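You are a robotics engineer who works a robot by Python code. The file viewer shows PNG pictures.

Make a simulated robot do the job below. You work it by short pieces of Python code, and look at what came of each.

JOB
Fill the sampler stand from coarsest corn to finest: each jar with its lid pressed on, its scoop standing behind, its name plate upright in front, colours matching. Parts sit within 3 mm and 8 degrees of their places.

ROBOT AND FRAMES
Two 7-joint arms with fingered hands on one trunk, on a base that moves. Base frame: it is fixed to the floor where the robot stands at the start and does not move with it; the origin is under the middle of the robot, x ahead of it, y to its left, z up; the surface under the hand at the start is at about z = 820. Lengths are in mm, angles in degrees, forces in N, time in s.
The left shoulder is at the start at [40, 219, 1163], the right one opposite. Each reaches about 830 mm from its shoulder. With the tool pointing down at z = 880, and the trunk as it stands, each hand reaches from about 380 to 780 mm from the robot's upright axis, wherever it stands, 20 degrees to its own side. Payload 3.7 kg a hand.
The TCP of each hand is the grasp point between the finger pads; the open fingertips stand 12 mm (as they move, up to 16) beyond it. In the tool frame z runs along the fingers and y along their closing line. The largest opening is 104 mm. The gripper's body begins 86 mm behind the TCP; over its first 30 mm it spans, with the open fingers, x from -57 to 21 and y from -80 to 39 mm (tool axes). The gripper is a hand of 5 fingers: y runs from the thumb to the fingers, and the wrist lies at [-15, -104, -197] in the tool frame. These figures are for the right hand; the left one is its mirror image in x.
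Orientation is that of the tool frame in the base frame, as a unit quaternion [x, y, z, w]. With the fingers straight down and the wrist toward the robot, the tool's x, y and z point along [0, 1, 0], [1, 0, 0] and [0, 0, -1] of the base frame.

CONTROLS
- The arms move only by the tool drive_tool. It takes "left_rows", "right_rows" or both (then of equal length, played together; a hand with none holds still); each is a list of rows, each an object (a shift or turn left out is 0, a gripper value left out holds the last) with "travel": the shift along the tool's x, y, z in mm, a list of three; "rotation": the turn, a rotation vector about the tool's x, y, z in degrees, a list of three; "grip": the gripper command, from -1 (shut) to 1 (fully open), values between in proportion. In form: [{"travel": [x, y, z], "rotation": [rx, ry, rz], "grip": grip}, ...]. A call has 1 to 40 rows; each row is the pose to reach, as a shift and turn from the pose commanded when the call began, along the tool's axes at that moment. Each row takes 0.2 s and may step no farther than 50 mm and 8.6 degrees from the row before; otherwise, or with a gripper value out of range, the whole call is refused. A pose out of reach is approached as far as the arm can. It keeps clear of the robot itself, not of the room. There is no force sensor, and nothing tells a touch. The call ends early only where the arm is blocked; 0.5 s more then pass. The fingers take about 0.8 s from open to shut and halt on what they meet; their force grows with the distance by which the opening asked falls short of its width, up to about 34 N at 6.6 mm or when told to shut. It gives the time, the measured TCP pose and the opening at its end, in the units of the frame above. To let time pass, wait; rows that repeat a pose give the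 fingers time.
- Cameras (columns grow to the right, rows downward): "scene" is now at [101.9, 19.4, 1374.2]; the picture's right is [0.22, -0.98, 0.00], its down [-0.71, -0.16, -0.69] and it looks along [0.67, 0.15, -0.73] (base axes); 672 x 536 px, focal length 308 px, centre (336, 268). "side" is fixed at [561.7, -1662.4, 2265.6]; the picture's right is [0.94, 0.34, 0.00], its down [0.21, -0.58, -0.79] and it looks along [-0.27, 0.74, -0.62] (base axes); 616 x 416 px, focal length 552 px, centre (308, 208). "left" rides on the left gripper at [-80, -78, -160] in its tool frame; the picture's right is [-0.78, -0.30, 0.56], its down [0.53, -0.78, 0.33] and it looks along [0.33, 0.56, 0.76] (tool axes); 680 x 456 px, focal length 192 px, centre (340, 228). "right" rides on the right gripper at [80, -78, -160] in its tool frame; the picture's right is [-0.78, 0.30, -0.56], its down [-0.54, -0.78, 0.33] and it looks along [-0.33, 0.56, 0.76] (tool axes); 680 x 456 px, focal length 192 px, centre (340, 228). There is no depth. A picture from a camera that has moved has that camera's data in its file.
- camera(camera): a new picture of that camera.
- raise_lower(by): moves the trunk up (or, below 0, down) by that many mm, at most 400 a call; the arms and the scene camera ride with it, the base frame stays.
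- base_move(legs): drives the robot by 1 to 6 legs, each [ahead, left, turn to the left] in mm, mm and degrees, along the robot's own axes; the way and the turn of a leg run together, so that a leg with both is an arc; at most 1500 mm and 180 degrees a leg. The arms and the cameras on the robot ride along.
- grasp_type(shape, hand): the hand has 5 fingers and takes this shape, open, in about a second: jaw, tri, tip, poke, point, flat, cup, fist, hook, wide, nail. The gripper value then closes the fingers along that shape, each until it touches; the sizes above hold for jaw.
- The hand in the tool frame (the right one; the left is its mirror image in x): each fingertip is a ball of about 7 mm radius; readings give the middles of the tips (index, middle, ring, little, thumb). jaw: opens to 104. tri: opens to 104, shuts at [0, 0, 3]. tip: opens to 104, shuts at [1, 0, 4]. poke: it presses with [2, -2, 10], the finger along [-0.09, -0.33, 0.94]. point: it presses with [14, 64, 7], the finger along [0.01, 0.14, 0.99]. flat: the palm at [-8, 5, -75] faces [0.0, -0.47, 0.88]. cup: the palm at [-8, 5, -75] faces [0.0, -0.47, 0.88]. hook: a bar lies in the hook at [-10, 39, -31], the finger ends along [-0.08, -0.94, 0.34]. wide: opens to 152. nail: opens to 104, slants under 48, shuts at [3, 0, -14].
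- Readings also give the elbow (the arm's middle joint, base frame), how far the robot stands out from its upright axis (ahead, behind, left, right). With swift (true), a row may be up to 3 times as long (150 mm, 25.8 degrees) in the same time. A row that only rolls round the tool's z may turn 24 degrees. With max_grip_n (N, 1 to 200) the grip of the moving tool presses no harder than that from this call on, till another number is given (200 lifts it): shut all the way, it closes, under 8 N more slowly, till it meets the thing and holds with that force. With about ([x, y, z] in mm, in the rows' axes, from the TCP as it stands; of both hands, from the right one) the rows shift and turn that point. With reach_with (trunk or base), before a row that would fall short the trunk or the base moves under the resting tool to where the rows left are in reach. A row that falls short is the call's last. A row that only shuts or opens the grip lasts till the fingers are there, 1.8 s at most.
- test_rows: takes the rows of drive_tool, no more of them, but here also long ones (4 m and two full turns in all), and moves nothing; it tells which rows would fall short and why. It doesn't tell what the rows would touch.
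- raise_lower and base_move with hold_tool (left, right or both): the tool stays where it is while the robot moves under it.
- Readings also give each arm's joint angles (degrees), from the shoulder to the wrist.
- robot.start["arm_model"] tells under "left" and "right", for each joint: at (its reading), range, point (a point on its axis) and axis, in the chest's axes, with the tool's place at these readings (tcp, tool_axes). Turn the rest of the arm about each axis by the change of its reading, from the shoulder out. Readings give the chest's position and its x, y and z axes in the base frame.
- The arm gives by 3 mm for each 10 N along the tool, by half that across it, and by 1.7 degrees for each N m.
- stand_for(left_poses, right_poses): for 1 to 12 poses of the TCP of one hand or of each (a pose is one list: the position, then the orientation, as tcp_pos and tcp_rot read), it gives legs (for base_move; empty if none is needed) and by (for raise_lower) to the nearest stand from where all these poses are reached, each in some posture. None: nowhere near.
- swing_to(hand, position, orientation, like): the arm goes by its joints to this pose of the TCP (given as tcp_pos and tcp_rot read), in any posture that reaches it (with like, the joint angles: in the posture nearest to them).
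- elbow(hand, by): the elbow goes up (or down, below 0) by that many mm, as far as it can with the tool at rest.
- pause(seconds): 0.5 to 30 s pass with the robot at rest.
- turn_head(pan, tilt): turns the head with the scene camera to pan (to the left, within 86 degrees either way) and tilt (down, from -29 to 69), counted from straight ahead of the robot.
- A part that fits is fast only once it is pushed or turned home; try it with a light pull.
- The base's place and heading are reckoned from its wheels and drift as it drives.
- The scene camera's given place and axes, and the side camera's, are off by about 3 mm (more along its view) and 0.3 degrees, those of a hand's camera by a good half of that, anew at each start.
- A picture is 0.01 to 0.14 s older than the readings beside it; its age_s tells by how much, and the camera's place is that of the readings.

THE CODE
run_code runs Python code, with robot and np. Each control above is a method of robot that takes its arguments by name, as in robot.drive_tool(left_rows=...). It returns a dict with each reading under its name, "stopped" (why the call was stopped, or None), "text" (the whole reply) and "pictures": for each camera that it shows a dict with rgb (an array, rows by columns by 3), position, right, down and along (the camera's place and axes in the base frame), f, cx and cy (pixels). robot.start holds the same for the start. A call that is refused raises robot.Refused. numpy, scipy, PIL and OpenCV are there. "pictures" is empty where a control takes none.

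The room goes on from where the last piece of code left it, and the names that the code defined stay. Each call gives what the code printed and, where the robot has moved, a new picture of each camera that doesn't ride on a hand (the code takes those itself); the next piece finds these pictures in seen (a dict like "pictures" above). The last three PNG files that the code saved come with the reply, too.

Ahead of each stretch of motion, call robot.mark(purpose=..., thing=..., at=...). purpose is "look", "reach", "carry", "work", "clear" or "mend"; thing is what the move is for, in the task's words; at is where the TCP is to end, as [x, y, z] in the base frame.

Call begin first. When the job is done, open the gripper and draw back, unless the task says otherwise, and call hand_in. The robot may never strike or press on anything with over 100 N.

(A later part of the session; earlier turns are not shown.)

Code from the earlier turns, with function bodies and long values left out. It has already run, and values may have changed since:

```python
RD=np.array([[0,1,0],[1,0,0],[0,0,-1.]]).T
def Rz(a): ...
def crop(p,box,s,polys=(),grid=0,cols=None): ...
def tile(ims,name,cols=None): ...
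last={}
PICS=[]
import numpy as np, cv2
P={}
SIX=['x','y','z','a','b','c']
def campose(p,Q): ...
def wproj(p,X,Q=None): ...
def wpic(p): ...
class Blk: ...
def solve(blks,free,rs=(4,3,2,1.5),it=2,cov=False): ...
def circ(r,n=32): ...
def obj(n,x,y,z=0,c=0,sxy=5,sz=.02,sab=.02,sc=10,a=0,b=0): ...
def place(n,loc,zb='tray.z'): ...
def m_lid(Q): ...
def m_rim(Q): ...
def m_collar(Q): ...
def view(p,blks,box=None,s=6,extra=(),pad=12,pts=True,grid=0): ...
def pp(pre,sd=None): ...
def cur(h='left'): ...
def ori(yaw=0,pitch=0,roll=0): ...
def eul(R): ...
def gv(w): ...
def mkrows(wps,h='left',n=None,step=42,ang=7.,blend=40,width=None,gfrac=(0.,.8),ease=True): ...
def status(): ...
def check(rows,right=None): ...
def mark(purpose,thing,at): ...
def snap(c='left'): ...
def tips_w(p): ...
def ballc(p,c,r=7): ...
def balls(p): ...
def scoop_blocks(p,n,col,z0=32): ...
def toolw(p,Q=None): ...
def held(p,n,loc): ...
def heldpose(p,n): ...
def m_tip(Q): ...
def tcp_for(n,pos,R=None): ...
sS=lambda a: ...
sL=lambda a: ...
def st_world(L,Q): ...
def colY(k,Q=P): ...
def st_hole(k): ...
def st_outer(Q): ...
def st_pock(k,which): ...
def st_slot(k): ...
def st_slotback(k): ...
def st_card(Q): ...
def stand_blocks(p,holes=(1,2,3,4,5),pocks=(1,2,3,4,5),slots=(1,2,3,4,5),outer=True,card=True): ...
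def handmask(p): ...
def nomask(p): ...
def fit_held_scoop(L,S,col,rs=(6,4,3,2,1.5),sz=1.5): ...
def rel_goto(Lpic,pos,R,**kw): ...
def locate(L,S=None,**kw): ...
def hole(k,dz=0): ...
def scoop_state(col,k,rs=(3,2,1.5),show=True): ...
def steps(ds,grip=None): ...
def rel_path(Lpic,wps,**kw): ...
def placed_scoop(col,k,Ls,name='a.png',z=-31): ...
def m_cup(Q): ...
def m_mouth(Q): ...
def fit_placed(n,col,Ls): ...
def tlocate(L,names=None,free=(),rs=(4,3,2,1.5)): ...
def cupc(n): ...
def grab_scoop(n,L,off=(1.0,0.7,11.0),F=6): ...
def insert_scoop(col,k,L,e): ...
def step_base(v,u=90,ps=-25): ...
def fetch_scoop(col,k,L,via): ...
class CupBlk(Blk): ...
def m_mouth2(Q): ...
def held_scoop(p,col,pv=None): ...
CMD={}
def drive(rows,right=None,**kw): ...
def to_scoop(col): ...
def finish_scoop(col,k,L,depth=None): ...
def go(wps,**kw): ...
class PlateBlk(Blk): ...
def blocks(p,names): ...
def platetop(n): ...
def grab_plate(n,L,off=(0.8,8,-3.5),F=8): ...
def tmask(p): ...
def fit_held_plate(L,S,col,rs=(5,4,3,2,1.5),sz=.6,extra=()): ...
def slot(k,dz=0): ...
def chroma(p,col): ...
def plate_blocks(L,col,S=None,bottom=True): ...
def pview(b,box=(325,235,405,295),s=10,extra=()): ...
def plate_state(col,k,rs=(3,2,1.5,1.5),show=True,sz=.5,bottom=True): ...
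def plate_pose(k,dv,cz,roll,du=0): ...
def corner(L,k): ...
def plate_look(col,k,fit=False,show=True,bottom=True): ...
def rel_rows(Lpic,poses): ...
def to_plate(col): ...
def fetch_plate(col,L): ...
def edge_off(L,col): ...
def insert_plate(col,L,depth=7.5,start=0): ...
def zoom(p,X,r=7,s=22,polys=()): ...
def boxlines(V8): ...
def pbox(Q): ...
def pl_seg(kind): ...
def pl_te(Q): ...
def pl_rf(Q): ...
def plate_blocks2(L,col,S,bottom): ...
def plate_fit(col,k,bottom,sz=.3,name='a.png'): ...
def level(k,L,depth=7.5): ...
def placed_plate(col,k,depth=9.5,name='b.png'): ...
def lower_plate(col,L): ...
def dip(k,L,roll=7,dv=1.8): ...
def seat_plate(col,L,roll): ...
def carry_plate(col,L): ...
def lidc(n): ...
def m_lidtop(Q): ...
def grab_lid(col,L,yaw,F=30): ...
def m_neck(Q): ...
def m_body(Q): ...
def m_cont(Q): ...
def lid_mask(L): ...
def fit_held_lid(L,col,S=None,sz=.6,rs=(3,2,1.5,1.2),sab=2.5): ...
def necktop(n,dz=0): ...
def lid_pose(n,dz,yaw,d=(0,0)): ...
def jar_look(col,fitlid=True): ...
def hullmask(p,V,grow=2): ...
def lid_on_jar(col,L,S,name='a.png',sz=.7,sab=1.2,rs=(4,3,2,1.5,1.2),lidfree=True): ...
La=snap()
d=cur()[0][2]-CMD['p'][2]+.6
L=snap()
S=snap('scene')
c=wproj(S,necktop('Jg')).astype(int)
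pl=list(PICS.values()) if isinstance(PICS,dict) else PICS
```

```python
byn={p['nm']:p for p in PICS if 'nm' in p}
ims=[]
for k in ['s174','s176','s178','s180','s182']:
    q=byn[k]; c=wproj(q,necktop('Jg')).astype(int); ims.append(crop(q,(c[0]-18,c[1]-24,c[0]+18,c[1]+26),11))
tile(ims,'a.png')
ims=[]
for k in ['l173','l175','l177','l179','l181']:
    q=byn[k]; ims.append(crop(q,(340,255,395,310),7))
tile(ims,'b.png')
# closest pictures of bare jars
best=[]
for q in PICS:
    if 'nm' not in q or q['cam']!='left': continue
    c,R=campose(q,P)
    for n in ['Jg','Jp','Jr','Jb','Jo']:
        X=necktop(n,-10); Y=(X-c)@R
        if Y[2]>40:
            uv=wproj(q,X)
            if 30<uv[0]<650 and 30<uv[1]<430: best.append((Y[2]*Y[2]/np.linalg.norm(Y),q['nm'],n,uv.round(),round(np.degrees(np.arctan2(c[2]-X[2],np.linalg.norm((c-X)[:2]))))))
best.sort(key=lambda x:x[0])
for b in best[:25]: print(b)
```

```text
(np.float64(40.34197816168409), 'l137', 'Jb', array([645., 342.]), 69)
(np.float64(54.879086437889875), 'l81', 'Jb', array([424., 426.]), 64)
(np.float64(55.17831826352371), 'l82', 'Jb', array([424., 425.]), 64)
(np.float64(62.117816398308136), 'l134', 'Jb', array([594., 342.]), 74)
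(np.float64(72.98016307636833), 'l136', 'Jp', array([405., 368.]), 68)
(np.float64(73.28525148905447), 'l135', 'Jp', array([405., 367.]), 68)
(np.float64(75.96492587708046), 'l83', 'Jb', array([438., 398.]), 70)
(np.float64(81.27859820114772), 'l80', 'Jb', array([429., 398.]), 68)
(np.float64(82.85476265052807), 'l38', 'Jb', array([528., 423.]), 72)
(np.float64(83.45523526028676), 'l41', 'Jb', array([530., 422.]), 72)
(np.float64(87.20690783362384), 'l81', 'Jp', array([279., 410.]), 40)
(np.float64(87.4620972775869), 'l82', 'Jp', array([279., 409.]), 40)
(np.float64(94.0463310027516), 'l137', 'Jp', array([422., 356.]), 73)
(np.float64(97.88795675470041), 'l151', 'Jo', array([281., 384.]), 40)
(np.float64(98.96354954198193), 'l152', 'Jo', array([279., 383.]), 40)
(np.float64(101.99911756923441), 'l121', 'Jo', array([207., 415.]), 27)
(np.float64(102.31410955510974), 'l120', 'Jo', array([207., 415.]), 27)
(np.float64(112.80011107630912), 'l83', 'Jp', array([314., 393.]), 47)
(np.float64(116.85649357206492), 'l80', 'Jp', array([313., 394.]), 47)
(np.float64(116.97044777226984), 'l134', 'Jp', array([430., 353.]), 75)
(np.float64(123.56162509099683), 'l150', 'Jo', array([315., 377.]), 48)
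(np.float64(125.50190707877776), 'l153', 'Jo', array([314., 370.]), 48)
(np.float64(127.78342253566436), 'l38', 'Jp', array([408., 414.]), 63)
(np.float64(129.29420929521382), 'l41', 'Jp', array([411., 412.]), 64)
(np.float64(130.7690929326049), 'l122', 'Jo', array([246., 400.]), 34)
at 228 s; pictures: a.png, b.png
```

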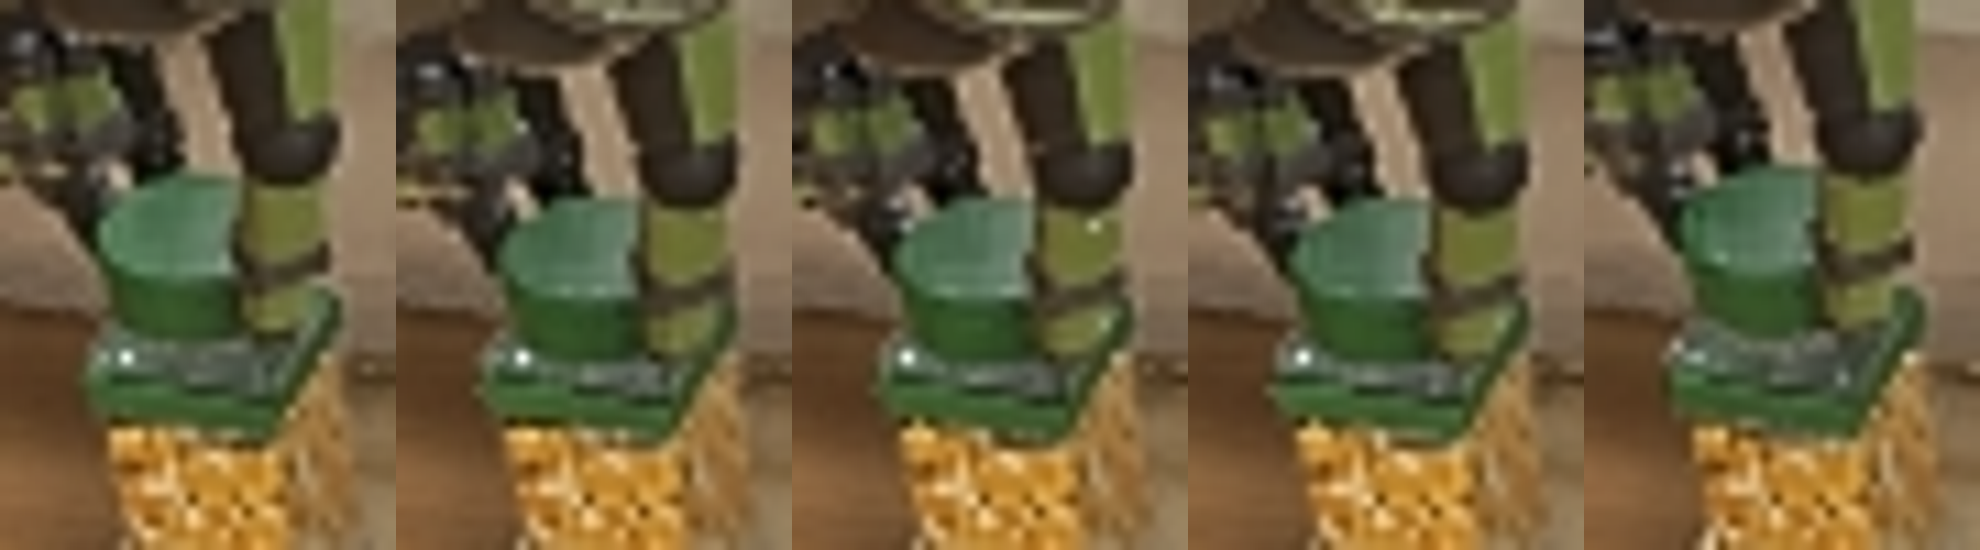

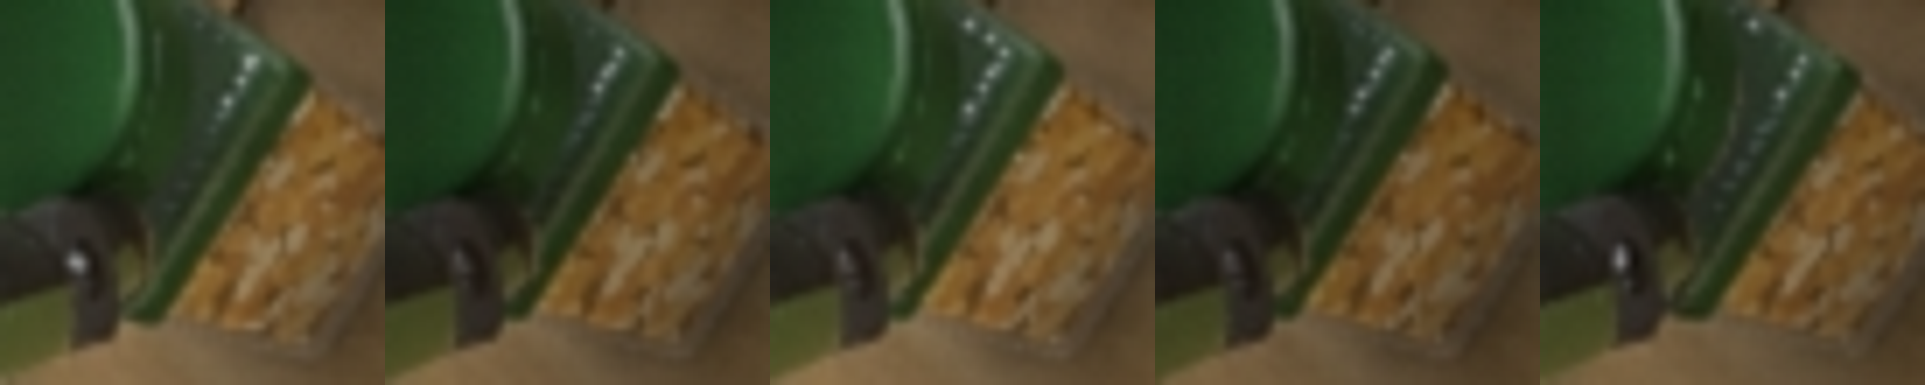

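```python
pp('han.');pp('pl.');pp('cup.')
prev=None
for q in PICS:
    if 'nm' in q and q['cam']=='left' and 'tips' in q:
        t=np.array(q['tips']).round(1); s=str(t[[0,1,4]].tolist())
        if s!=prev and t[0,1]-t[4,1]<75: print(q['nm'],s,round(t[0,1]-t[4,1],1))
        prev=s
def sph(q,i,r=7.3):
    tw,Rw=toolw(q); c=tw+Rw@np.array(q['tips'][i]); cc,_=campose(q,P); d=(c-cc)/np.linalg.norm(c-cc); a=np.cross(d,[0,0,1]); a/=np.linalg.norm(a); b=np.cross(d,a)
    t=np.linspace(0,2*np.pi,25); return c+r*(np.cos(t)[:,None]*a+np.sin(t)[:,None]*b)
ims=[]
for k in ['l169','l177']:
    q=byn[k]; V=held(q,'H',m_lid)(P); ex=[sph(q,i) for i in (0,1,4)]+[np.r_[V[:32],V[:1]],np.r_[V[32:64],V[32:33]]]
    ims.append(crop(wpic(q),(305,220,395,320),9,ex))
tile(ims,'a.png')
```

```text
han.r=5.74
pl.t=3.85 pl.w=55.80 pl.h=38.41 pl.z=826.14
cup.r0=14.68 cup.r1=10.02 cup.x0=-8.32 cup.x1=9.01 cup.z=101.61 cup.ri=12.93 cup.xm=2.00 cup.rm=13.46
l3 [[-9.3, 23.8, 4.2], [8.9, 23.0, 3.7], [0.3, -23.8, 3.0]] 47.6
l6 [[-9.1, 11.5, 3.9], [9.2, 12.9, 4.0], [0.6, -17.0, 2.4]] 28.5
l9 [[-8.7, 11.4, 4.7], [8.3, 12.2, 4.1], [-0.5, -16.2, 3.2]] 27.6
l11 [[-8.2, 10.9, 4.3], [8.2, 12.4, 4.0], [-1.5, -16.3, 3.1]] 27.2
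l15 [[-8.2, 10.9, 4.3], [8.2, 12.4, 4.0], [0.3, -16.2, 3.3]] 27.1
l19 [[-8.2, 10.9, 4.3], [9.4, 12.6, 4.1], [1.5, -15.9, 2.4]] 26.8
l21 [[-8.4, 23.4, 4.0], [8.4, 23.4, 3.0], [-0.2, -25.1, 3.6]] 48.5
l25 [[-9.1, 12.6, 4.2], [7.5, 13.1, 3.8], [0.3, -16.4, 3.1]] 29.0
l26 [[-7.3, 13.1, 4.6], [8.5, 12.5, 4.1], [0.3, -16.4, 3.1]] 29.5
l29 [[-7.9, 12.9, 4.2], [8.5, 12.5, 4.1], [0.3, -16.4, 3.1]] 29.3
l33 [[-7.8, 12.2, 2.9], [8.5, 12.5, 4.1], [0.3, -16.4, 3.1]] 28.6
l35 [[-7.6, 22.4, 4.1], [8.8, 23.0, 3.7], [-0.5, -24.0, 2.8]] 46.4
l40 [[-8.2, 12.9, 3.3], [8.8, 14.6, 4.3], [0.5, -14.5, 3.8]] 27.4
l41 [[-8.2, 12.9, 3.3], [9.2, 14.2, 4.1], [0.5, -16.3, 2.9]] 29.2
l42 [[-9.7, 12.8, 5.2], [9.2, 14.2, 4.1], [-0.9, -15.0, 3.8]] 27.8
l46 [[-9.7, 12.8, 5.2], [8.9, 13.9, 3.3], [-0.9, -15.0, 3.8]] 27.8
l50 [[-8.0, 22.9, 4.4], [8.9, 22.4, 3.4], [0.0, -23.2, 3.3]] 46.1
l54 [[-9.3, 13.3, 3.3], [9.6, 13.0, 3.6], [-0.4, -14.7, 2.2]] 28.0
l60 [[-9.3, 13.3, 3.3], [8.1, 14.0, 3.5], [-0.2, -15.5, 3.8]] 28.8
l62 [[-8.5, 23.0, 4.2], [8.8, 22.8, 3.8], [-0.7, -24.5, 4.7]] 47.5
l66 [[-8.5, 16.2, 4.2], [7.4, 14.6, 3.6], [-0.3, -13.7, 3.4]] 29.9
l67 [[-9.4, 15.3, 4.0], [7.4, 14.6, 3.6], [-1.4, -14.4, 3.0]] 29.7
l68 [[-8.1, 14.7, 3.5], [9.4, 14.2, 3.6], [0.1, -14.8, 3.5]] 29.5
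l72 [[-8.2, 14.0, 4.6], [9.3, 14.9, 3.2], [0.8, -14.1, 1.9]] 28.1
l76 [[-8.2, 14.0, 4.6], [9.3, 14.9, 3.2], [0.1, -13.8, 3.4]] 27.8
l78 [[-8.8, 22.3, 4.8], [9.6, 22.8, 4.2], [-0.4, -25.6, 3.5]] 47.9
l80 [[-8.6, 17.1, 4.2], [8.6, 16.7, 4.9], [-1.0, -18.3, 3.5]] 35.4
l82 [[-8.9, 4.7, 4.9], [9.2, 7.2, 4.3], [0.0, -8.4, 4.0]] 13.1
l83 [[-9.0, 7.1, 3.6], [8.5, 7.3, 3.5], [0.6, -7.7, 2.8]] 14.8
l86 [[-9.0, 7.1, 3.6], [8.2, 9.0, 4.2], [0.6, -7.7, 2.8]] 14.8
l91 [[-9.0, 7.1, 3.6], [8.6, 7.5, 2.5], [0.6, -7.7, 2.8]] 14.8
l93 [[-9.0, 7.1, 3.6], [9.0, 8.2, 3.7], [0.6, -7.7, 2.8]] 14.8
l95 [[-8.7, 17.0, 4.0], [9.4, 16.7, 3.6], [0.3, -17.6, 3.8]] 34.6
l99 [[-10.7, 5.4, 5.2], [9.1, 8.1, 4.1], [-0.1, -7.8, 4.0]] 13.2
l100 [[-10.7, 5.4, 5.2], [9.1, 8.1, 4.1], [0.4, -6.8, 3.4]] 12.2
l101 [[-8.2, 5.0, 4.6], [9.1, 8.1, 4.1], [0.4, -6.8, 3.4]] 11.8
l103 [[-9.9, 5.2, 3.8], [9.1, 8.1, 4.1], [0.3, -7.6, 2.2]] 12.8
l105 [[-9.9, 5.2, 3.8], [9.7, 7.1, 3.2], [0.8, -7.8, 2.6]] 13.0
l107 [[-8.6, 6.7, 4.9], [9.4, 8.5, 3.7], [0.9, -7.6, 3.4]] 14.3
l109 [[-8.6, 6.7, 4.9], [9.4, 8.5, 3.7], [-0.2, -7.0, 4.6]] 13.7
l117 [[-9.7, 16.7, 4.6], [9.3, 17.1, 3.4], [-0.3, -16.9, 2.6]] 33.6
l121 [[-9.2, 7.0, 3.9], [8.8, 6.3, 3.8], [0.9, -8.8, 2.9]] 15.8
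l122 [[-9.5, 7.2, 2.9], [8.2, 7.1, 4.0], [-0.3, -9.6, 2.9]] 16.8
l123 [[-9.5, 7.2, 2.9], [8.2, 7.1, 4.0], [0.7, -7.8, 3.5]] 15.0
l127 [[-9.5, 7.2, 2.9], [8.1, 4.7, 4.0], [0.7, -7.8, 3.5]] 15.0
l131 [[-9.2, 15.1, 3.2], [8.3, 17.4, 4.4], [0.4, -18.4, 3.1]] 33.5
l134 [[-8.9, 17.4, 3.3], [8.3, 17.4, 4.4], [0.4, -18.4, 3.1]] 35.8
l136 [[-7.5, 5.8, 3.9], [8.2, 6.3, 3.8], [-0.3, -8.3, 2.0]] 14.1
l137 [[-8.7, 6.1, 3.7], [8.2, 6.3, 3.8], [-0.3, -8.3, 2.0]] 14.4
l140 [[-9.2, 6.8, 4.9], [8.5, 4.1, 4.7], [0.1, -9.0, 2.7]] 15.8
l144 [[-9.4, 5.8, 3.8], [9.1, 5.6, 3.6], [0.1, -9.0, 2.7]] 14.8
l146 [[-9.4, 5.8, 3.8], [9.1, 5.6, 3.6], [0.0, -8.3, 2.9]] 14.1
l148 [[-9.5, 17.2, 3.9], [9.1, 16.9, 3.4], [0.1, -18.0, 2.7]] 35.2
l152 [[-9.8, 5.4, 4.0], [7.7, 5.5, 2.3], [0.0, -8.3, 2.3]] 13.7
l153 [[-9.8, 5.4, 4.0], [8.7, 5.8, 3.8], [0.5, -9.0, 2.1]] 14.4
l162 [[-9.0, 16.9, 4.0], [9.5, 17.3, 4.5], [0.0, -18.3, 2.1]] 35.2
l166 [[-8.1, 24.2, 4.5], [8.9, 22.5, 3.2], [0.4, -27.0, 2.8]] 51.2
l167 [[-9.8, 23.6, 3.8], [9.7, 24.3, 3.7], [0.1, -25.7, 2.0]] 49.3
l169 [[-8.7, 22.4, 4.1], [9.2, 23.0, 3.1], [0.2, -25.2, 3.4]] 47.6
l179 [[-8.7, 22.4, 4.1], [9.2, 23.0, 3.1], [0.1, -25.0, 2.1]] 47.4
l181 [[-10.3, 23.0, 4.2], [8.2, 24.3, 3.6], [-0.5, -25.0, 1.3]] 48.0
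at 228 s; pictures: a.png
```

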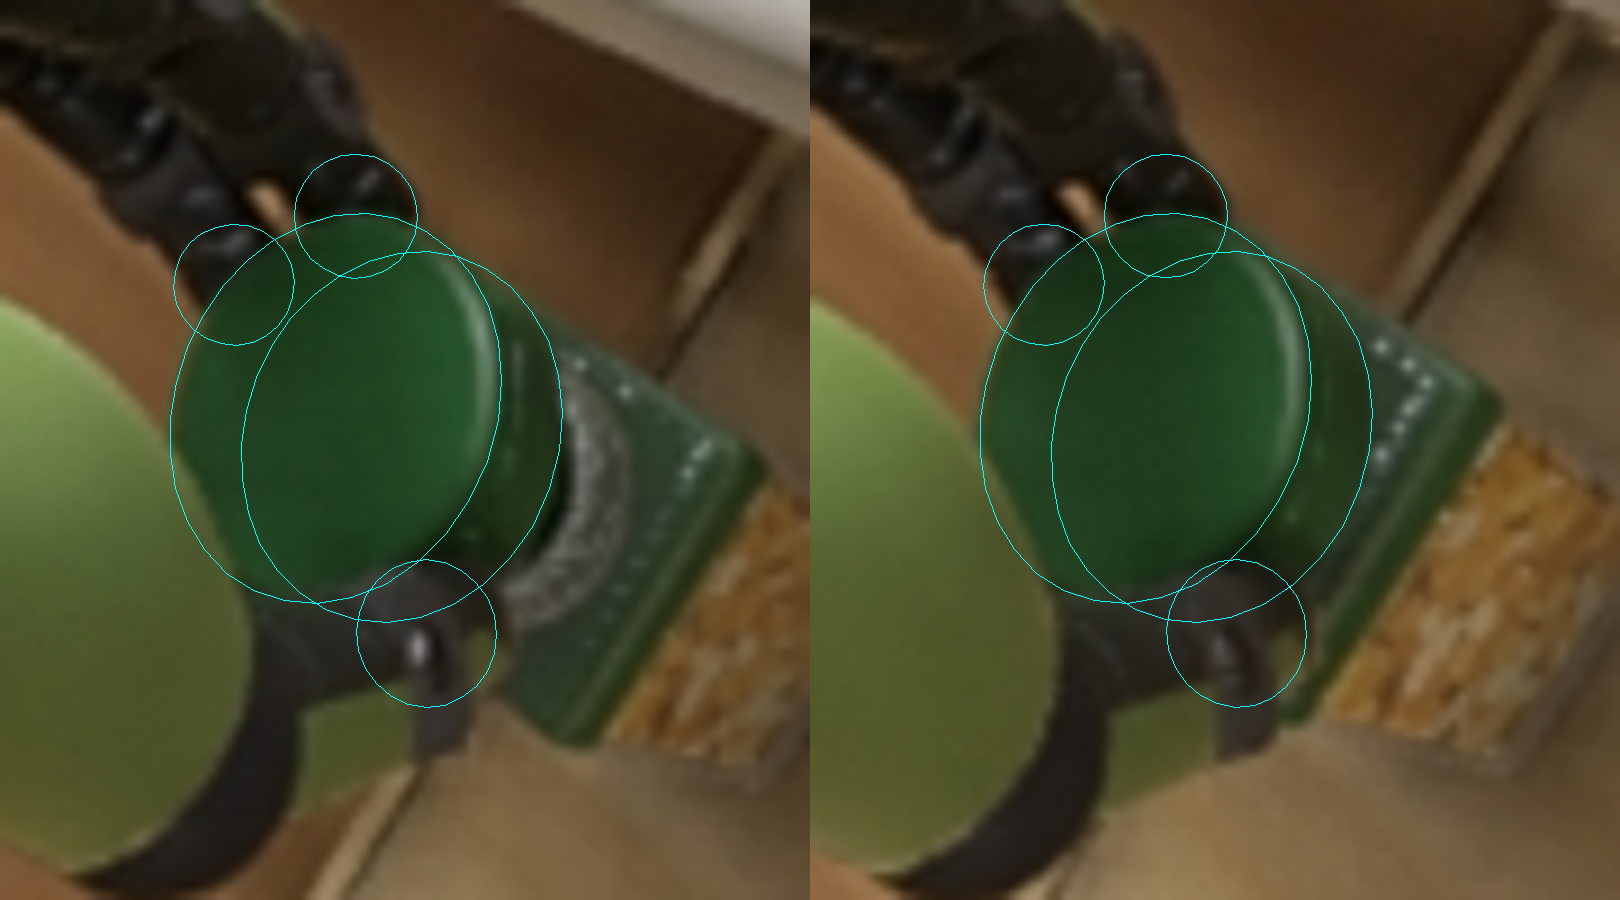

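```python
def ringw(n,r,z):
    c=circ(r,40); c=np.r_[c,c[:1]]; return np.c_[c+[P[n+'.x'],P[n+'.y']],np.full(len(c),P['tray.z']+z)]
ims=[];ims2=[]
for k,n in [('l81','Jp'),('l151','Jo'),('l121','Jo')]:
    q=byn[k]; uv=wproj(q,np.r_[place(n,m_collar)(P),ringw(n,20,100)]); box=(int(uv[:,0].min()-6),int(uv[:,1].min()-6),int(uv[:,0].max()+6),int(min(456,uv[:,1].max()+6)))
    s=int(640/max(box[2]-box[0],box[3]-box[1]))
    ims.append(crop(wpic(q),box,s)); ims2.append(crop(wpic(q),box,s,[ringw(n,18,93.1),ringw(n,18,81)]))
tile(ims,'a.png'); tile(ims2,'b.png')
```

```text
at 228 s; pictures: a.png, b.png
```

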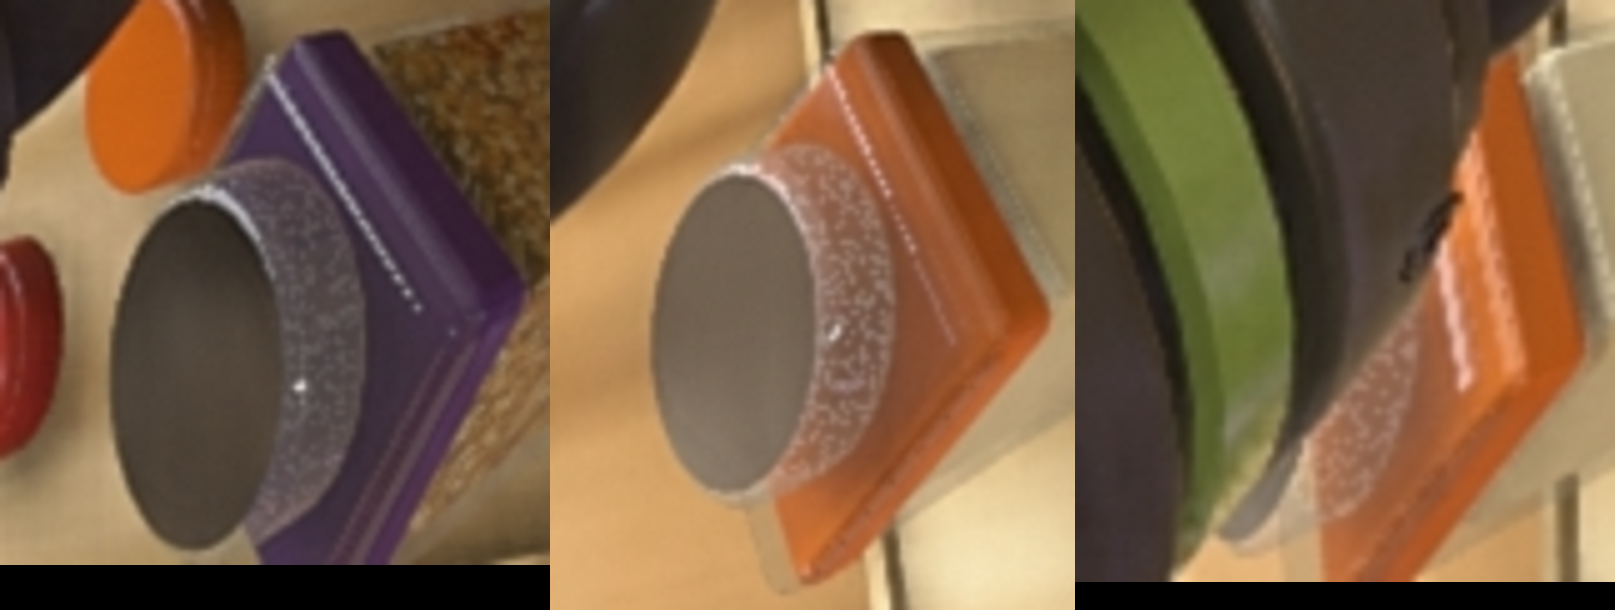

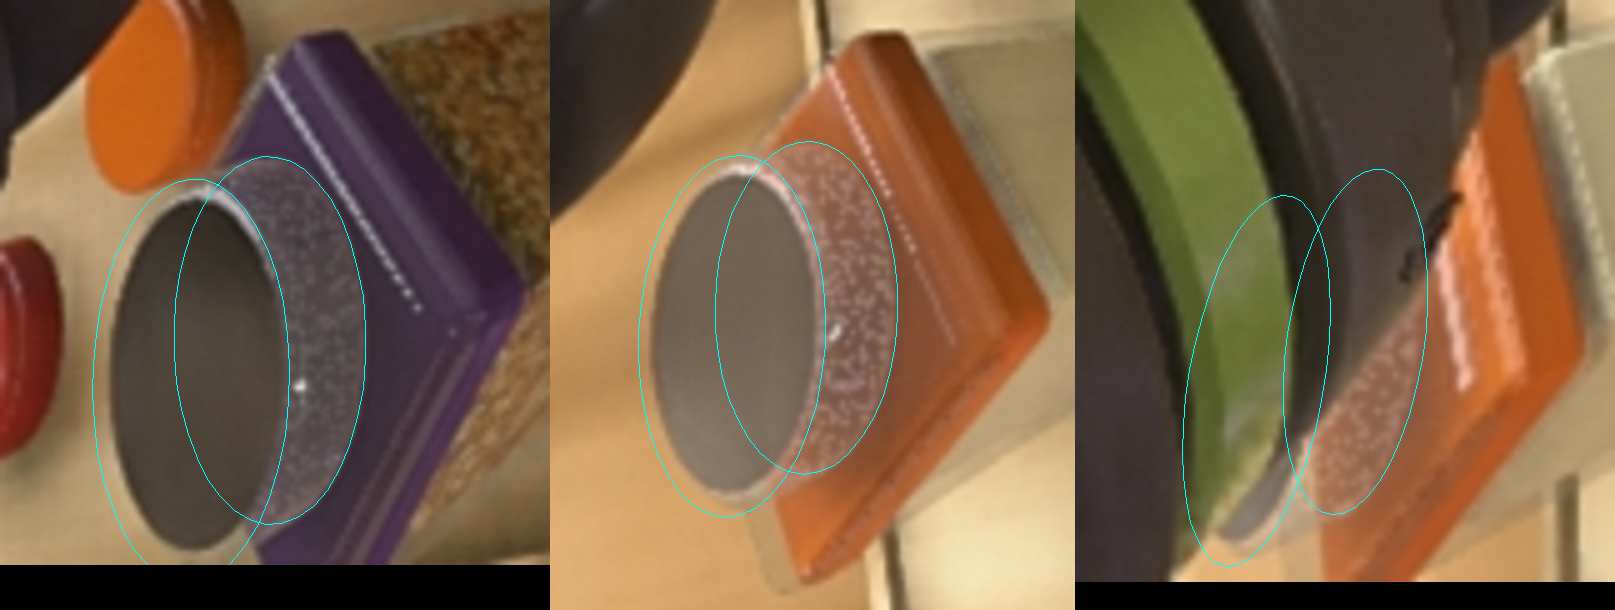

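```python
H0={k:P['H.'+k] for k in SIX}
for k in ['l163','l164','l165','l166','l167','l169','l171','l173','l175','l177','l179','l181','l183']:
    if k not in byn: continue
    q=byn[k]; tw,Rw=toolw(q); print(k,tw.round(1),eul(Rw).round(1), np.array(q['tips'])[[0,4],1])
pp('Lg.')
ims=[]
for k in ['l165','l166','l167','l181']:
    if k in byn: ims.append(crop(byn[k],(315,230,385,305),7))
tile(ims,'a.png')
```

```text
l164 [ 788.9 -419.9  878.8] [-19.8   0.1  -0.2] [ 36.8 -38.3]
l165 [ 787.7 -423.1  839.1] [-19.9  -0.2  -0. ] [ 36.8 -38.3]
l166 [ 788.3 -422.8  840.7] [-19.9  -0.2   0. ] [ 24.2 -27. ]
l167 [ 788.4 -422.6  870.3] [-19.9  -0.2  -0. ] [ 23.6 -25.7]
l169 [768.4  72.8 957.6] [57.9 -3.1  1.7] [ 22.4 -25.2]
l171 [767.1  77.7 936.4] [57.9 -3.1  1.6] [ 22.4 -25.2]
l173 [766.7  77.1 927.5] [57.9 -3.2  1.6] [ 22.4 -25.2]
l175 [766.9  76.7 922.4] [58.  -3.2  1.5] [ 22.4 -25.2]
l177 [766.8  76.8 922. ] [57.9 -3.6  1.2] [ 22.4 -25.2]
l179 [766.7  77.3 921. ] [58.  -3.6  1.1] [ 22.4 -25. ]
l181 [767.1  77.4 930.1] [58.  -3.2  1.5] [ 23. -25.]
l183 [767.1  77.4 930.1] [58.  -3.2  1.5] [ 23. -25.]
Lg.x=787.98 Lg.y=-422.71 Lg.z=0.00 Lg.a=0.00 Lg.b=-0.00 Lg.c=-0.00
at 228 s; pictures: a.png
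```

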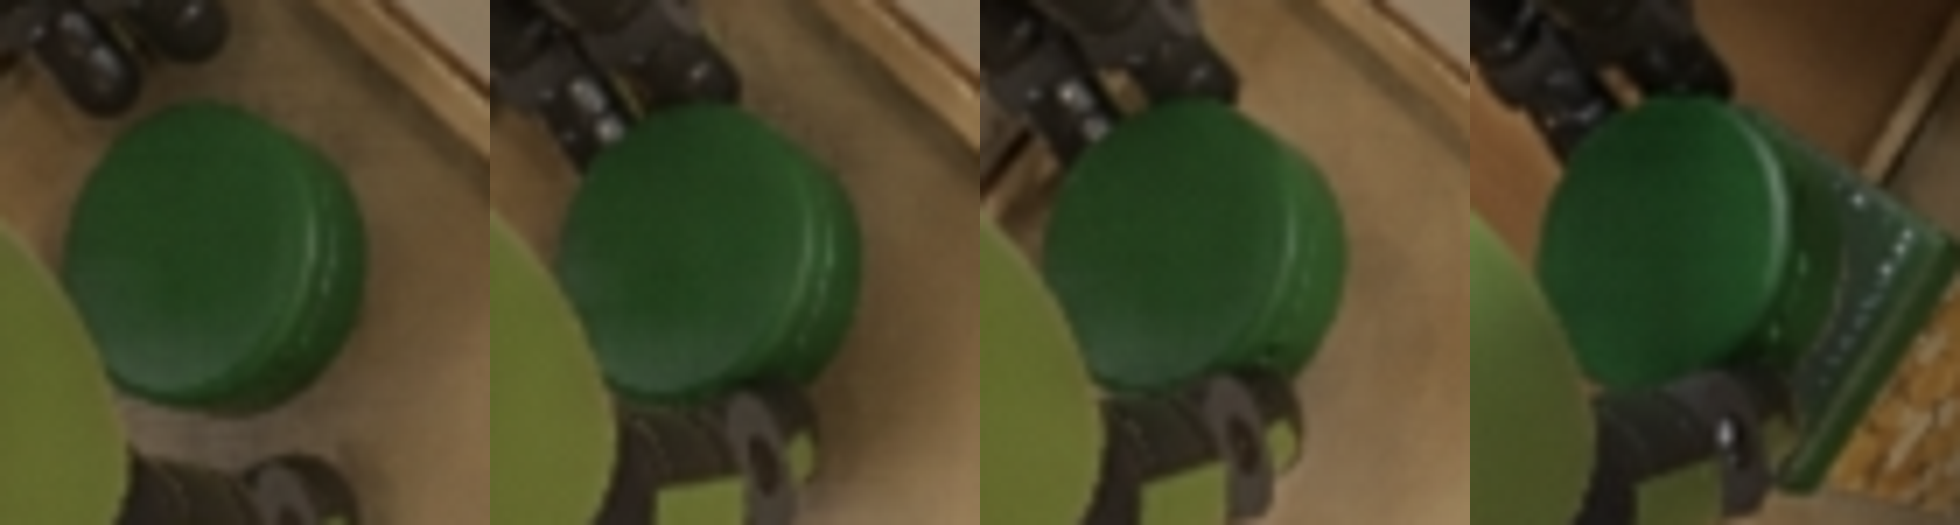

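```python
for k in ['l164','l165','l166','l167']:
    q=byn[k]; tw,Rw=toolw(q); U=Rw@RD.T; t0=U.T@(lidc('Lg')-tw) if k!='l167' else np.array([0,0,-13.5])
    for sz in (.3,1.5):
        obj('X',*t0,sxy=2,sz=sz,sab=5,sc=.01)
        Lc=chroma(q,'g'); Lc['mask']=lid_mask(q); b=[Blk(Lc,held(q,'X',m_lid),'hull',sign=-1,thr=3,sig=.5)]
        sd=solve(b,lambda k:k.startswith('X.'),rs=(3,2,1.5,1.2)); print(k,t0.round(1),end=' '); pp('X.',sd)
```

```text
l164 [  0.   -2.7 -52.6] X.x=-0.32(0.25) X.y=-2.57(0.23) X.z=-52.92(0.28) X.a=0.32(1.44) X.b=4.17(1.46) X.c=0.00(0.01)
l164 [  0.   -2.7 -52.6] X.x=1.40(0.36) X.y=-1.45(0.35) X.z=-55.58(0.59) X.a=2.59(2.12) X.b=-2.24(2.20) X.c=0.00(0.01)
l165 [  0.1   0.4 -13. ] X.x=-0.05(0.23) X.y=0.74(0.23) X.z=-13.26(0.29) X.a=-0.01(1.23) X.b=3.27(1.11) X.c=0.00(0.01)
l165 [  0.1   0.4 -13. ] X.x=1.91(0.39) X.y=1.90(0.38) X.z=-16.16(0.62) X.a=0.81(1.44) X.b=-1.51(1.39) X.c=-0.00(0.01)
l166 [ -0.4  -0.  -14.5] X.x=-0.16(0.25) X.y=1.00(0.24) X.z=-14.53(0.30) X.a=3.08(1.40) X.b=2.47(1.32) X.c=0.00(0.01)
l166 [ -0.4  -0.  -14.5] X.x=-0.26(0.73) X.y=0.94(0.54) X.z=-14.37(1.13) X.a=3.01(1.60) X.b=2.65(1.74) X.c=0.00(0.01)
l167 [  0.    0.  -13.5] X.x=0.20(0.24) X.y=1.09(0.23) X.z=-13.51(0.30) X.a=1.86(1.34) X.b=4.56(1.24) X.c=0.00(0.01)
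l167 [  0.    0.  -13.5] X.x=0.33(0.73) X.y=1.17(0.54) X.z=-13.70(1.16) X.a=1.93(1.52) X.b=4.32(1.61) X.c=0.00(0.01)
at 228 s; pictures: none, as the robot has not moved
```

```python
L=snap(); S=snap('scene'); e=lid_on_jar('g',L,S,name=None)
tw,Rw=toolw(L); t,_=heldpose(L,'H'); Hp=np.array([P['H.x'],P['H.y'],P['H.z']])
print(tw,t)
Rn=ori(58); 
tgt=np.r_[t[:2],necktop('Jg')[2]+5]-Rz(58)@Hp
mid=np.r_[t[:2],necktop('Jg')[2]+2]-(Rw@RD.T)@Hp
mark('mend','green lid',tgt)
drive(rel_rows(L,[(mid,Rw),(tgt,Rn)]))
L=snap(); S=snap('scene'); e=lid_on_jar('g',L,S)
```

```text
H.x=0.59(0.36) H.y=-0.58(0.34) H.z=-13.29(0.52) H.a=1.67(1.13) H.b=1.76(1.12) H.c=-0.00(0.01)
l185.x=-0.37(0.45) l185.y=0.90(0.44) l185.z=-0.47(0.70) l185.a=-0.06(0.11) l185.b=-0.02(0.11) l185.c=-0.02(0.11)
lid-neck [-0.09, -0.63, -2.24] ypr [58.1 -0.8  0.8] tool z 930.3
[766.   77.  930.3] [767.5  77.5 917.1]
tcp [768.2  78.1 935.7] ypr [58.1, -0.2, 0.2] -cmd [ 0.1 -1.4 -1.7] [ 0.2 -0.2  0.3] w 30.2 q [56, 66, -48, 84, 38, -100, 89] t 228.6
H.x=0.62(0.36) H.y=-0.46(0.33) H.z=-13.34(0.51) H.a=1.29(1.04) H.b=1.56(1.12) H.c=-0.00(0.01)
l187.x=1.39(0.46) l187.y=1.25(0.45) l187.z=-0.80(0.68) l187.a=-0.09(0.11) l187.b=0.07(0.11) l187.c=-0.05(0.11)
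lid-neck [1.66, -0.75, 3.8] ypr [58.1  1.7 -0.4] tool z 936.4
at 229 s; pictures: scene, side, a.png
```

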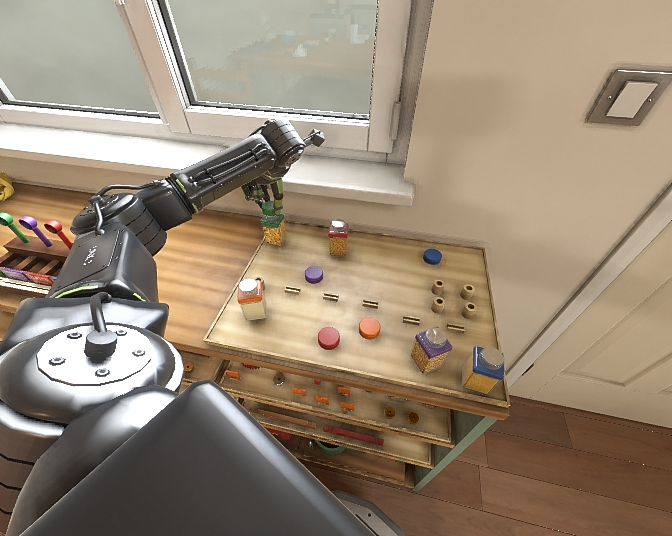

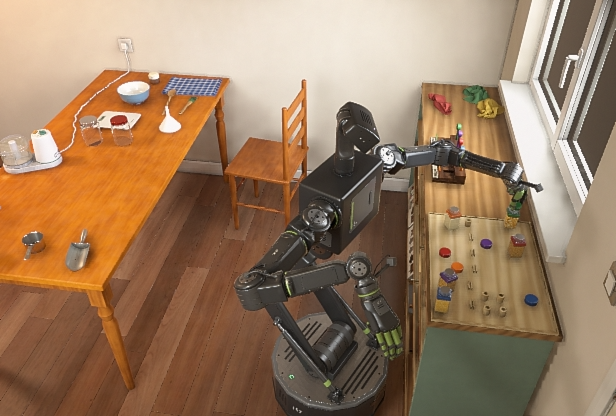

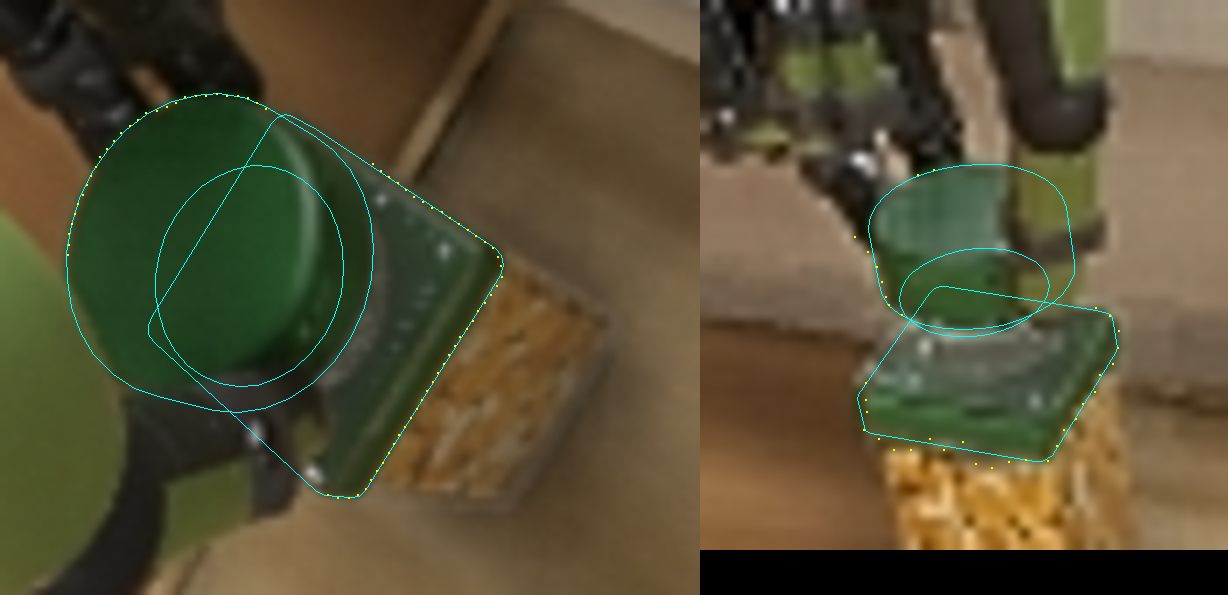

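```python
d=np.array([0,-0.4,0])-e; d[2]=0
mark('mend','green lid',toolw(L)[0]+d+[0,0,-14])
drive(steps([d+[0,0,-1],d+[0,0,-7],d+[0,0,-13.3]]))
L=snap(); S=snap('scene'); e=lid_on_jar('g',L,S)
```

```text
tcp [767.6  78.2 922.8] ypr [58.1, -0.4, 0.3] -cmd [ 1.2 -1.6 -1.3] [ 0.4 -0.4  0.3] w 30.2 q [54, 66, -48, 84, 38, -98, 90] t 229.6
H.x=0.54(0.38) H.y=-0.53(0.36) H.z=-13.28(0.53) H.a=1.20(1.15) H.b=1.38(1.13) H.c=-0.00(0.01)
l189.x=1.28(0.44) l189.y=0.54(0.44) l189.z=-0.87(0.73) l189.a=-0.05(0.11) l189.b=0.07(0.11) l189.c=-0.04(0.11)
lid-neck [0.21, -0.29, -8.5] ypr [58.1  1.5 -0.3] tool z 924.1
at 230 s; pictures: scene, side, a.png
```

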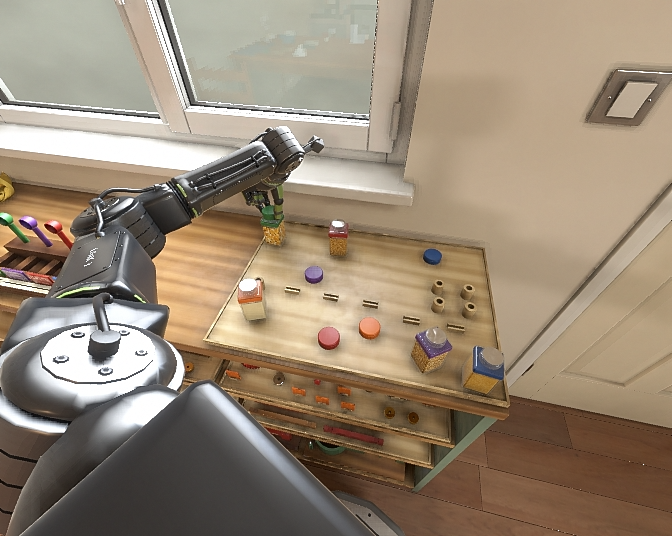

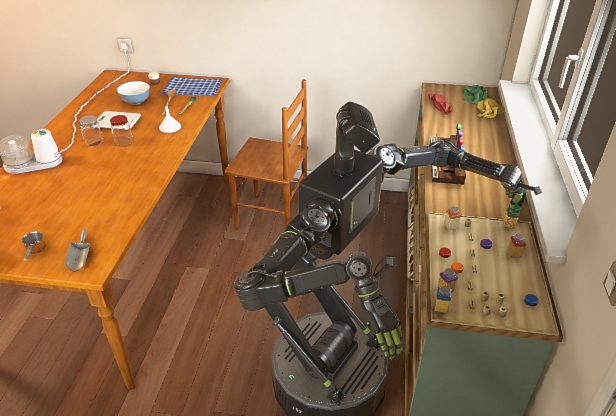

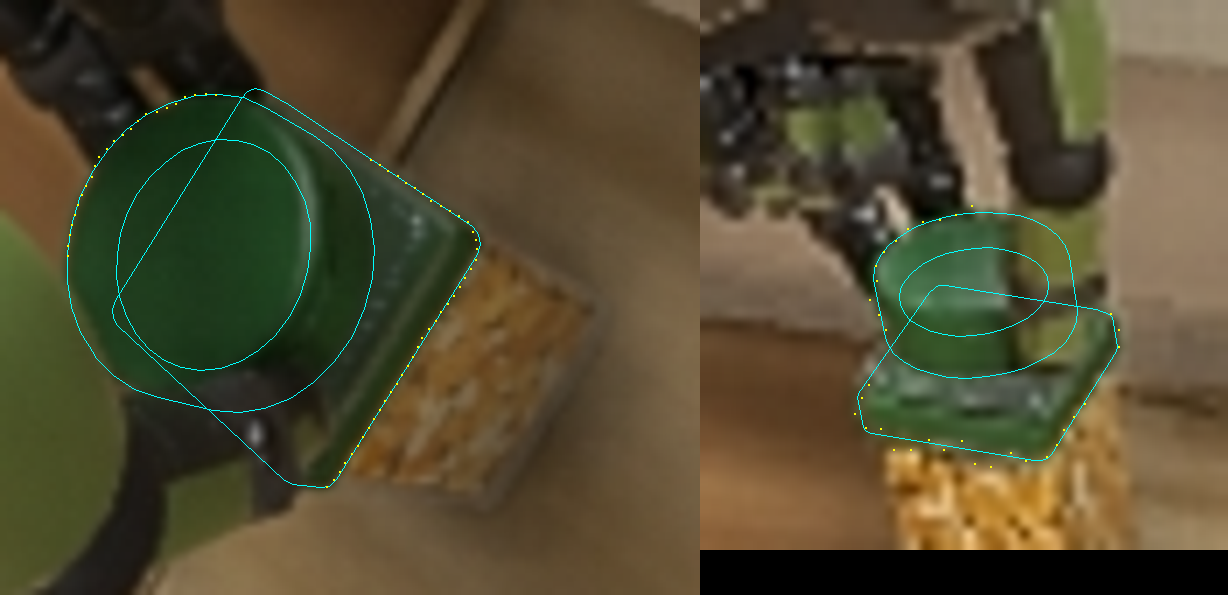

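```python
Lb4=L
mark('mend','green lid',toolw(L)[0])
drive([dict(grip=gv(50))])
L=snap(); S=snap('scene')
tile([crop(Lb4,(315,230,415,315),8),crop(L,(315,230,415,315),8)],'b.png')
P['H.z']-=2; P['H.a']=P['H.b']=0
e=lid_on_jar('g',L,S,sz=2,sab=.2); print(last['left_fingertips'])
```

```text
tcp [766.7  78.  922.3] ypr [58.1, -0.4, 0.3] -cmd [ 0.3 -1.8 -1.8] [ 0.4 -0.4  0.3] w 50.5 q [54, 66, -48, 84, 38, -98, 90] t 230.9
H.x=0.50(0.52) H.y=-0.43(0.46) H.z=-13.28(0.77) H.a=-0.00(0.20) H.b=-0.01(0.20) H.c=-0.00(0.01)
l191.x=0.16(0.45) l191.y=0.49(0.44) l191.z=-0.51(0.85) l191.a=-0.04(0.11) l191.b=0.00(0.11) l191.c=-0.02(0.12)
lid-neck [0.08, 0.1, -9.73] ypr [58.1 -0.1  0.3] tool z 922.9
[[-9.0, 31.8, 4.1], [9.2, 31.6, 4.3], [25.5, -5.8, -57.4], [36.5, -8.4, -62.8], [-0.3, -34.3, 2.9]]
at 231 s; pictures: scene, side, b.png, a.png
```

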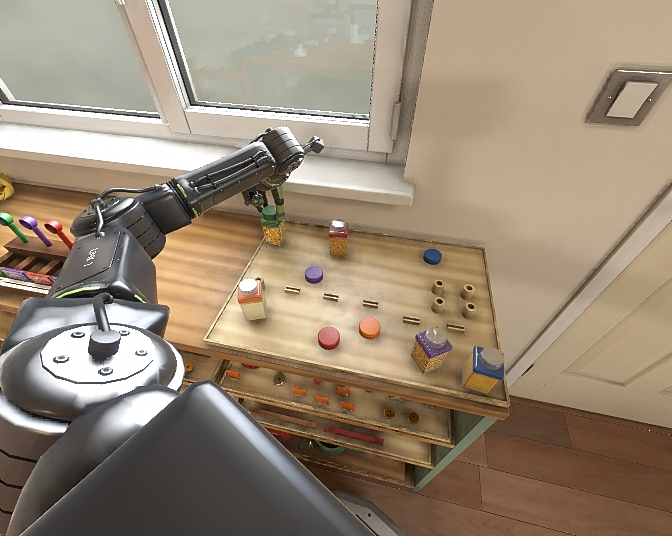

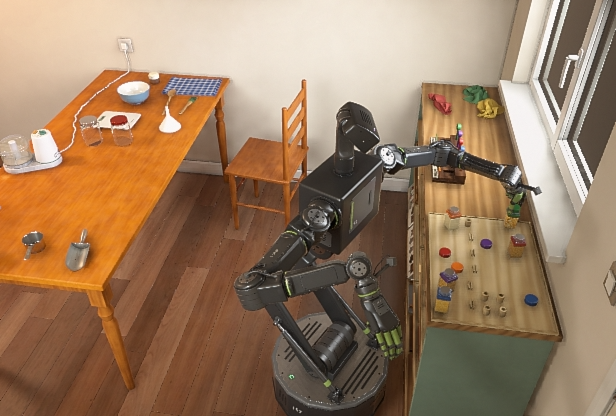

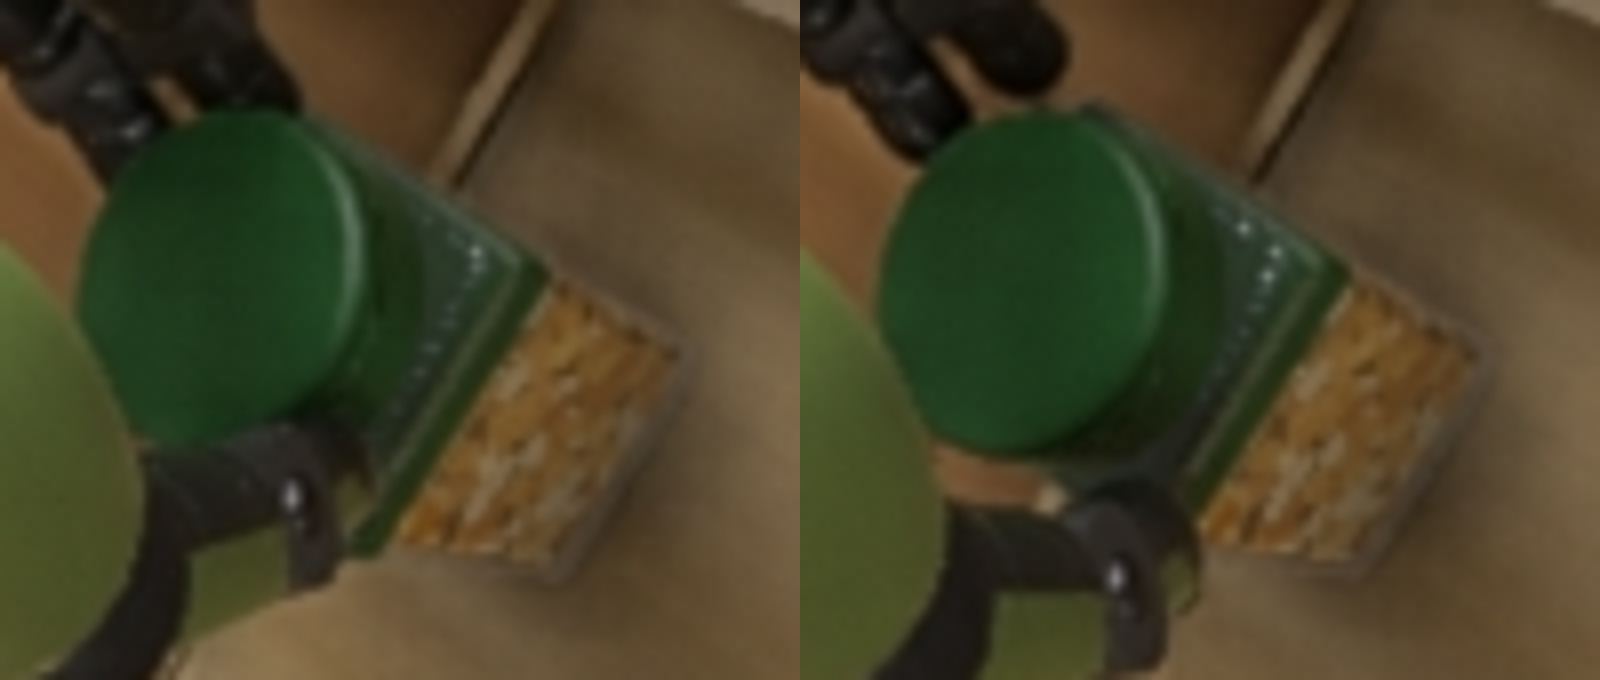

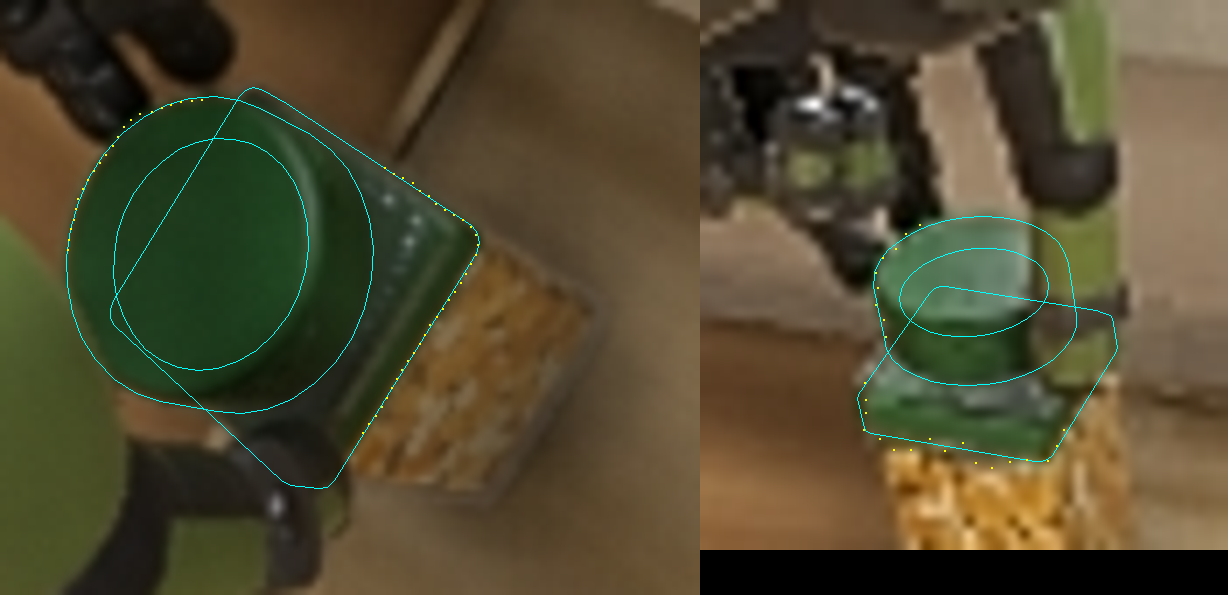

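```python
Lrest=L
tw=toolw(L)[0]
mark('mend','green lid',tw+[0,0,3])
rows=steps([[0.3,0.2,3.0]]); rows.append(dict(rows[-1],grip=-1.0))
drive(rows,max_grip_n=25)
L1=snap(); S1=snap('scene'); P['H.z']-=3; e=lid_on_jar('g',L1,S1,sz=1.5,sab=.5,name=None)
mark('work','green lid',tw+[0,0,0])
drive(steps([[0,0,-3],[0,0,-7],[0,0,-11],[0,0,-14.5],[0,0,-14.5]]))
L2=snap(); S2=snap('scene'); e=lid_on_jar('g',L2,S2,sz=1.5,sab=.5,name=None)
tile([crop(q,(315,230,400,315),7) for q in (Lrest,L1,L2)],'a.png')
c=wproj(S2,necktop('Jg')).astype(int); tile([crop(q,(c[0]-18,c[1]-24,c[0]+18,c[1]+26),12) for q in (S,S1,S2)],'b.png')
```

```text
tcp [768.2  78.4 926.3] ypr [58.1, -0.4, 0.3] -cmd [ 1.5 -1.6 -0.8] [ 0.4 -0.4  0.3] w 33.6 q [54, 66, -48, 84, 38, -98, 90] t 232.4
H.x=0.66(0.46) H.y=0.62(0.41) H.z=-13.93(0.69) H.a=-0.03(0.50) H.b=-0.09(0.49) H.c=-0.00(0.01)
l193.x=0.49(0.44) l193.y=1.00(0.44) l193.z=-0.60(0.72) l193.a=-0.06(0.11) l193.b=0.03(0.11) l193.c=-0.00(0.11)
lid-neck [0.34, 0.35, -7.66] ypr [58.1 -0.3  0.2] tool z 925.6
tcp [766.9  77.6 920.8] ypr [58.2, -1.0, 0.4] -cmd [ 0.3 -2.3  8.2] [ 0.5 -1.   0.4] w 33.0 q [53, 66, -48, 84, 37, -97, 91] t 233.6
H.x=1.01(0.49) H.y=0.15(0.44) H.z=-13.64(0.73) H.a=-0.03(0.50) H.b=-0.08(0.50) H.c=-0.00(0.01)
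l195.x=0.40(0.44) l195.y=0.74(0.44) l195.z=-0.43(0.79) l195.a=-0.03(0.11) l195.b=0.03(0.11) l195.c=0.05(0.11)
lid-neck [0.61, -0.17, -10.49] ypr [58.3 -1.1  0.4] tool z 922.4
at 234 s; pictures: scene, side, a.png, b.png
```

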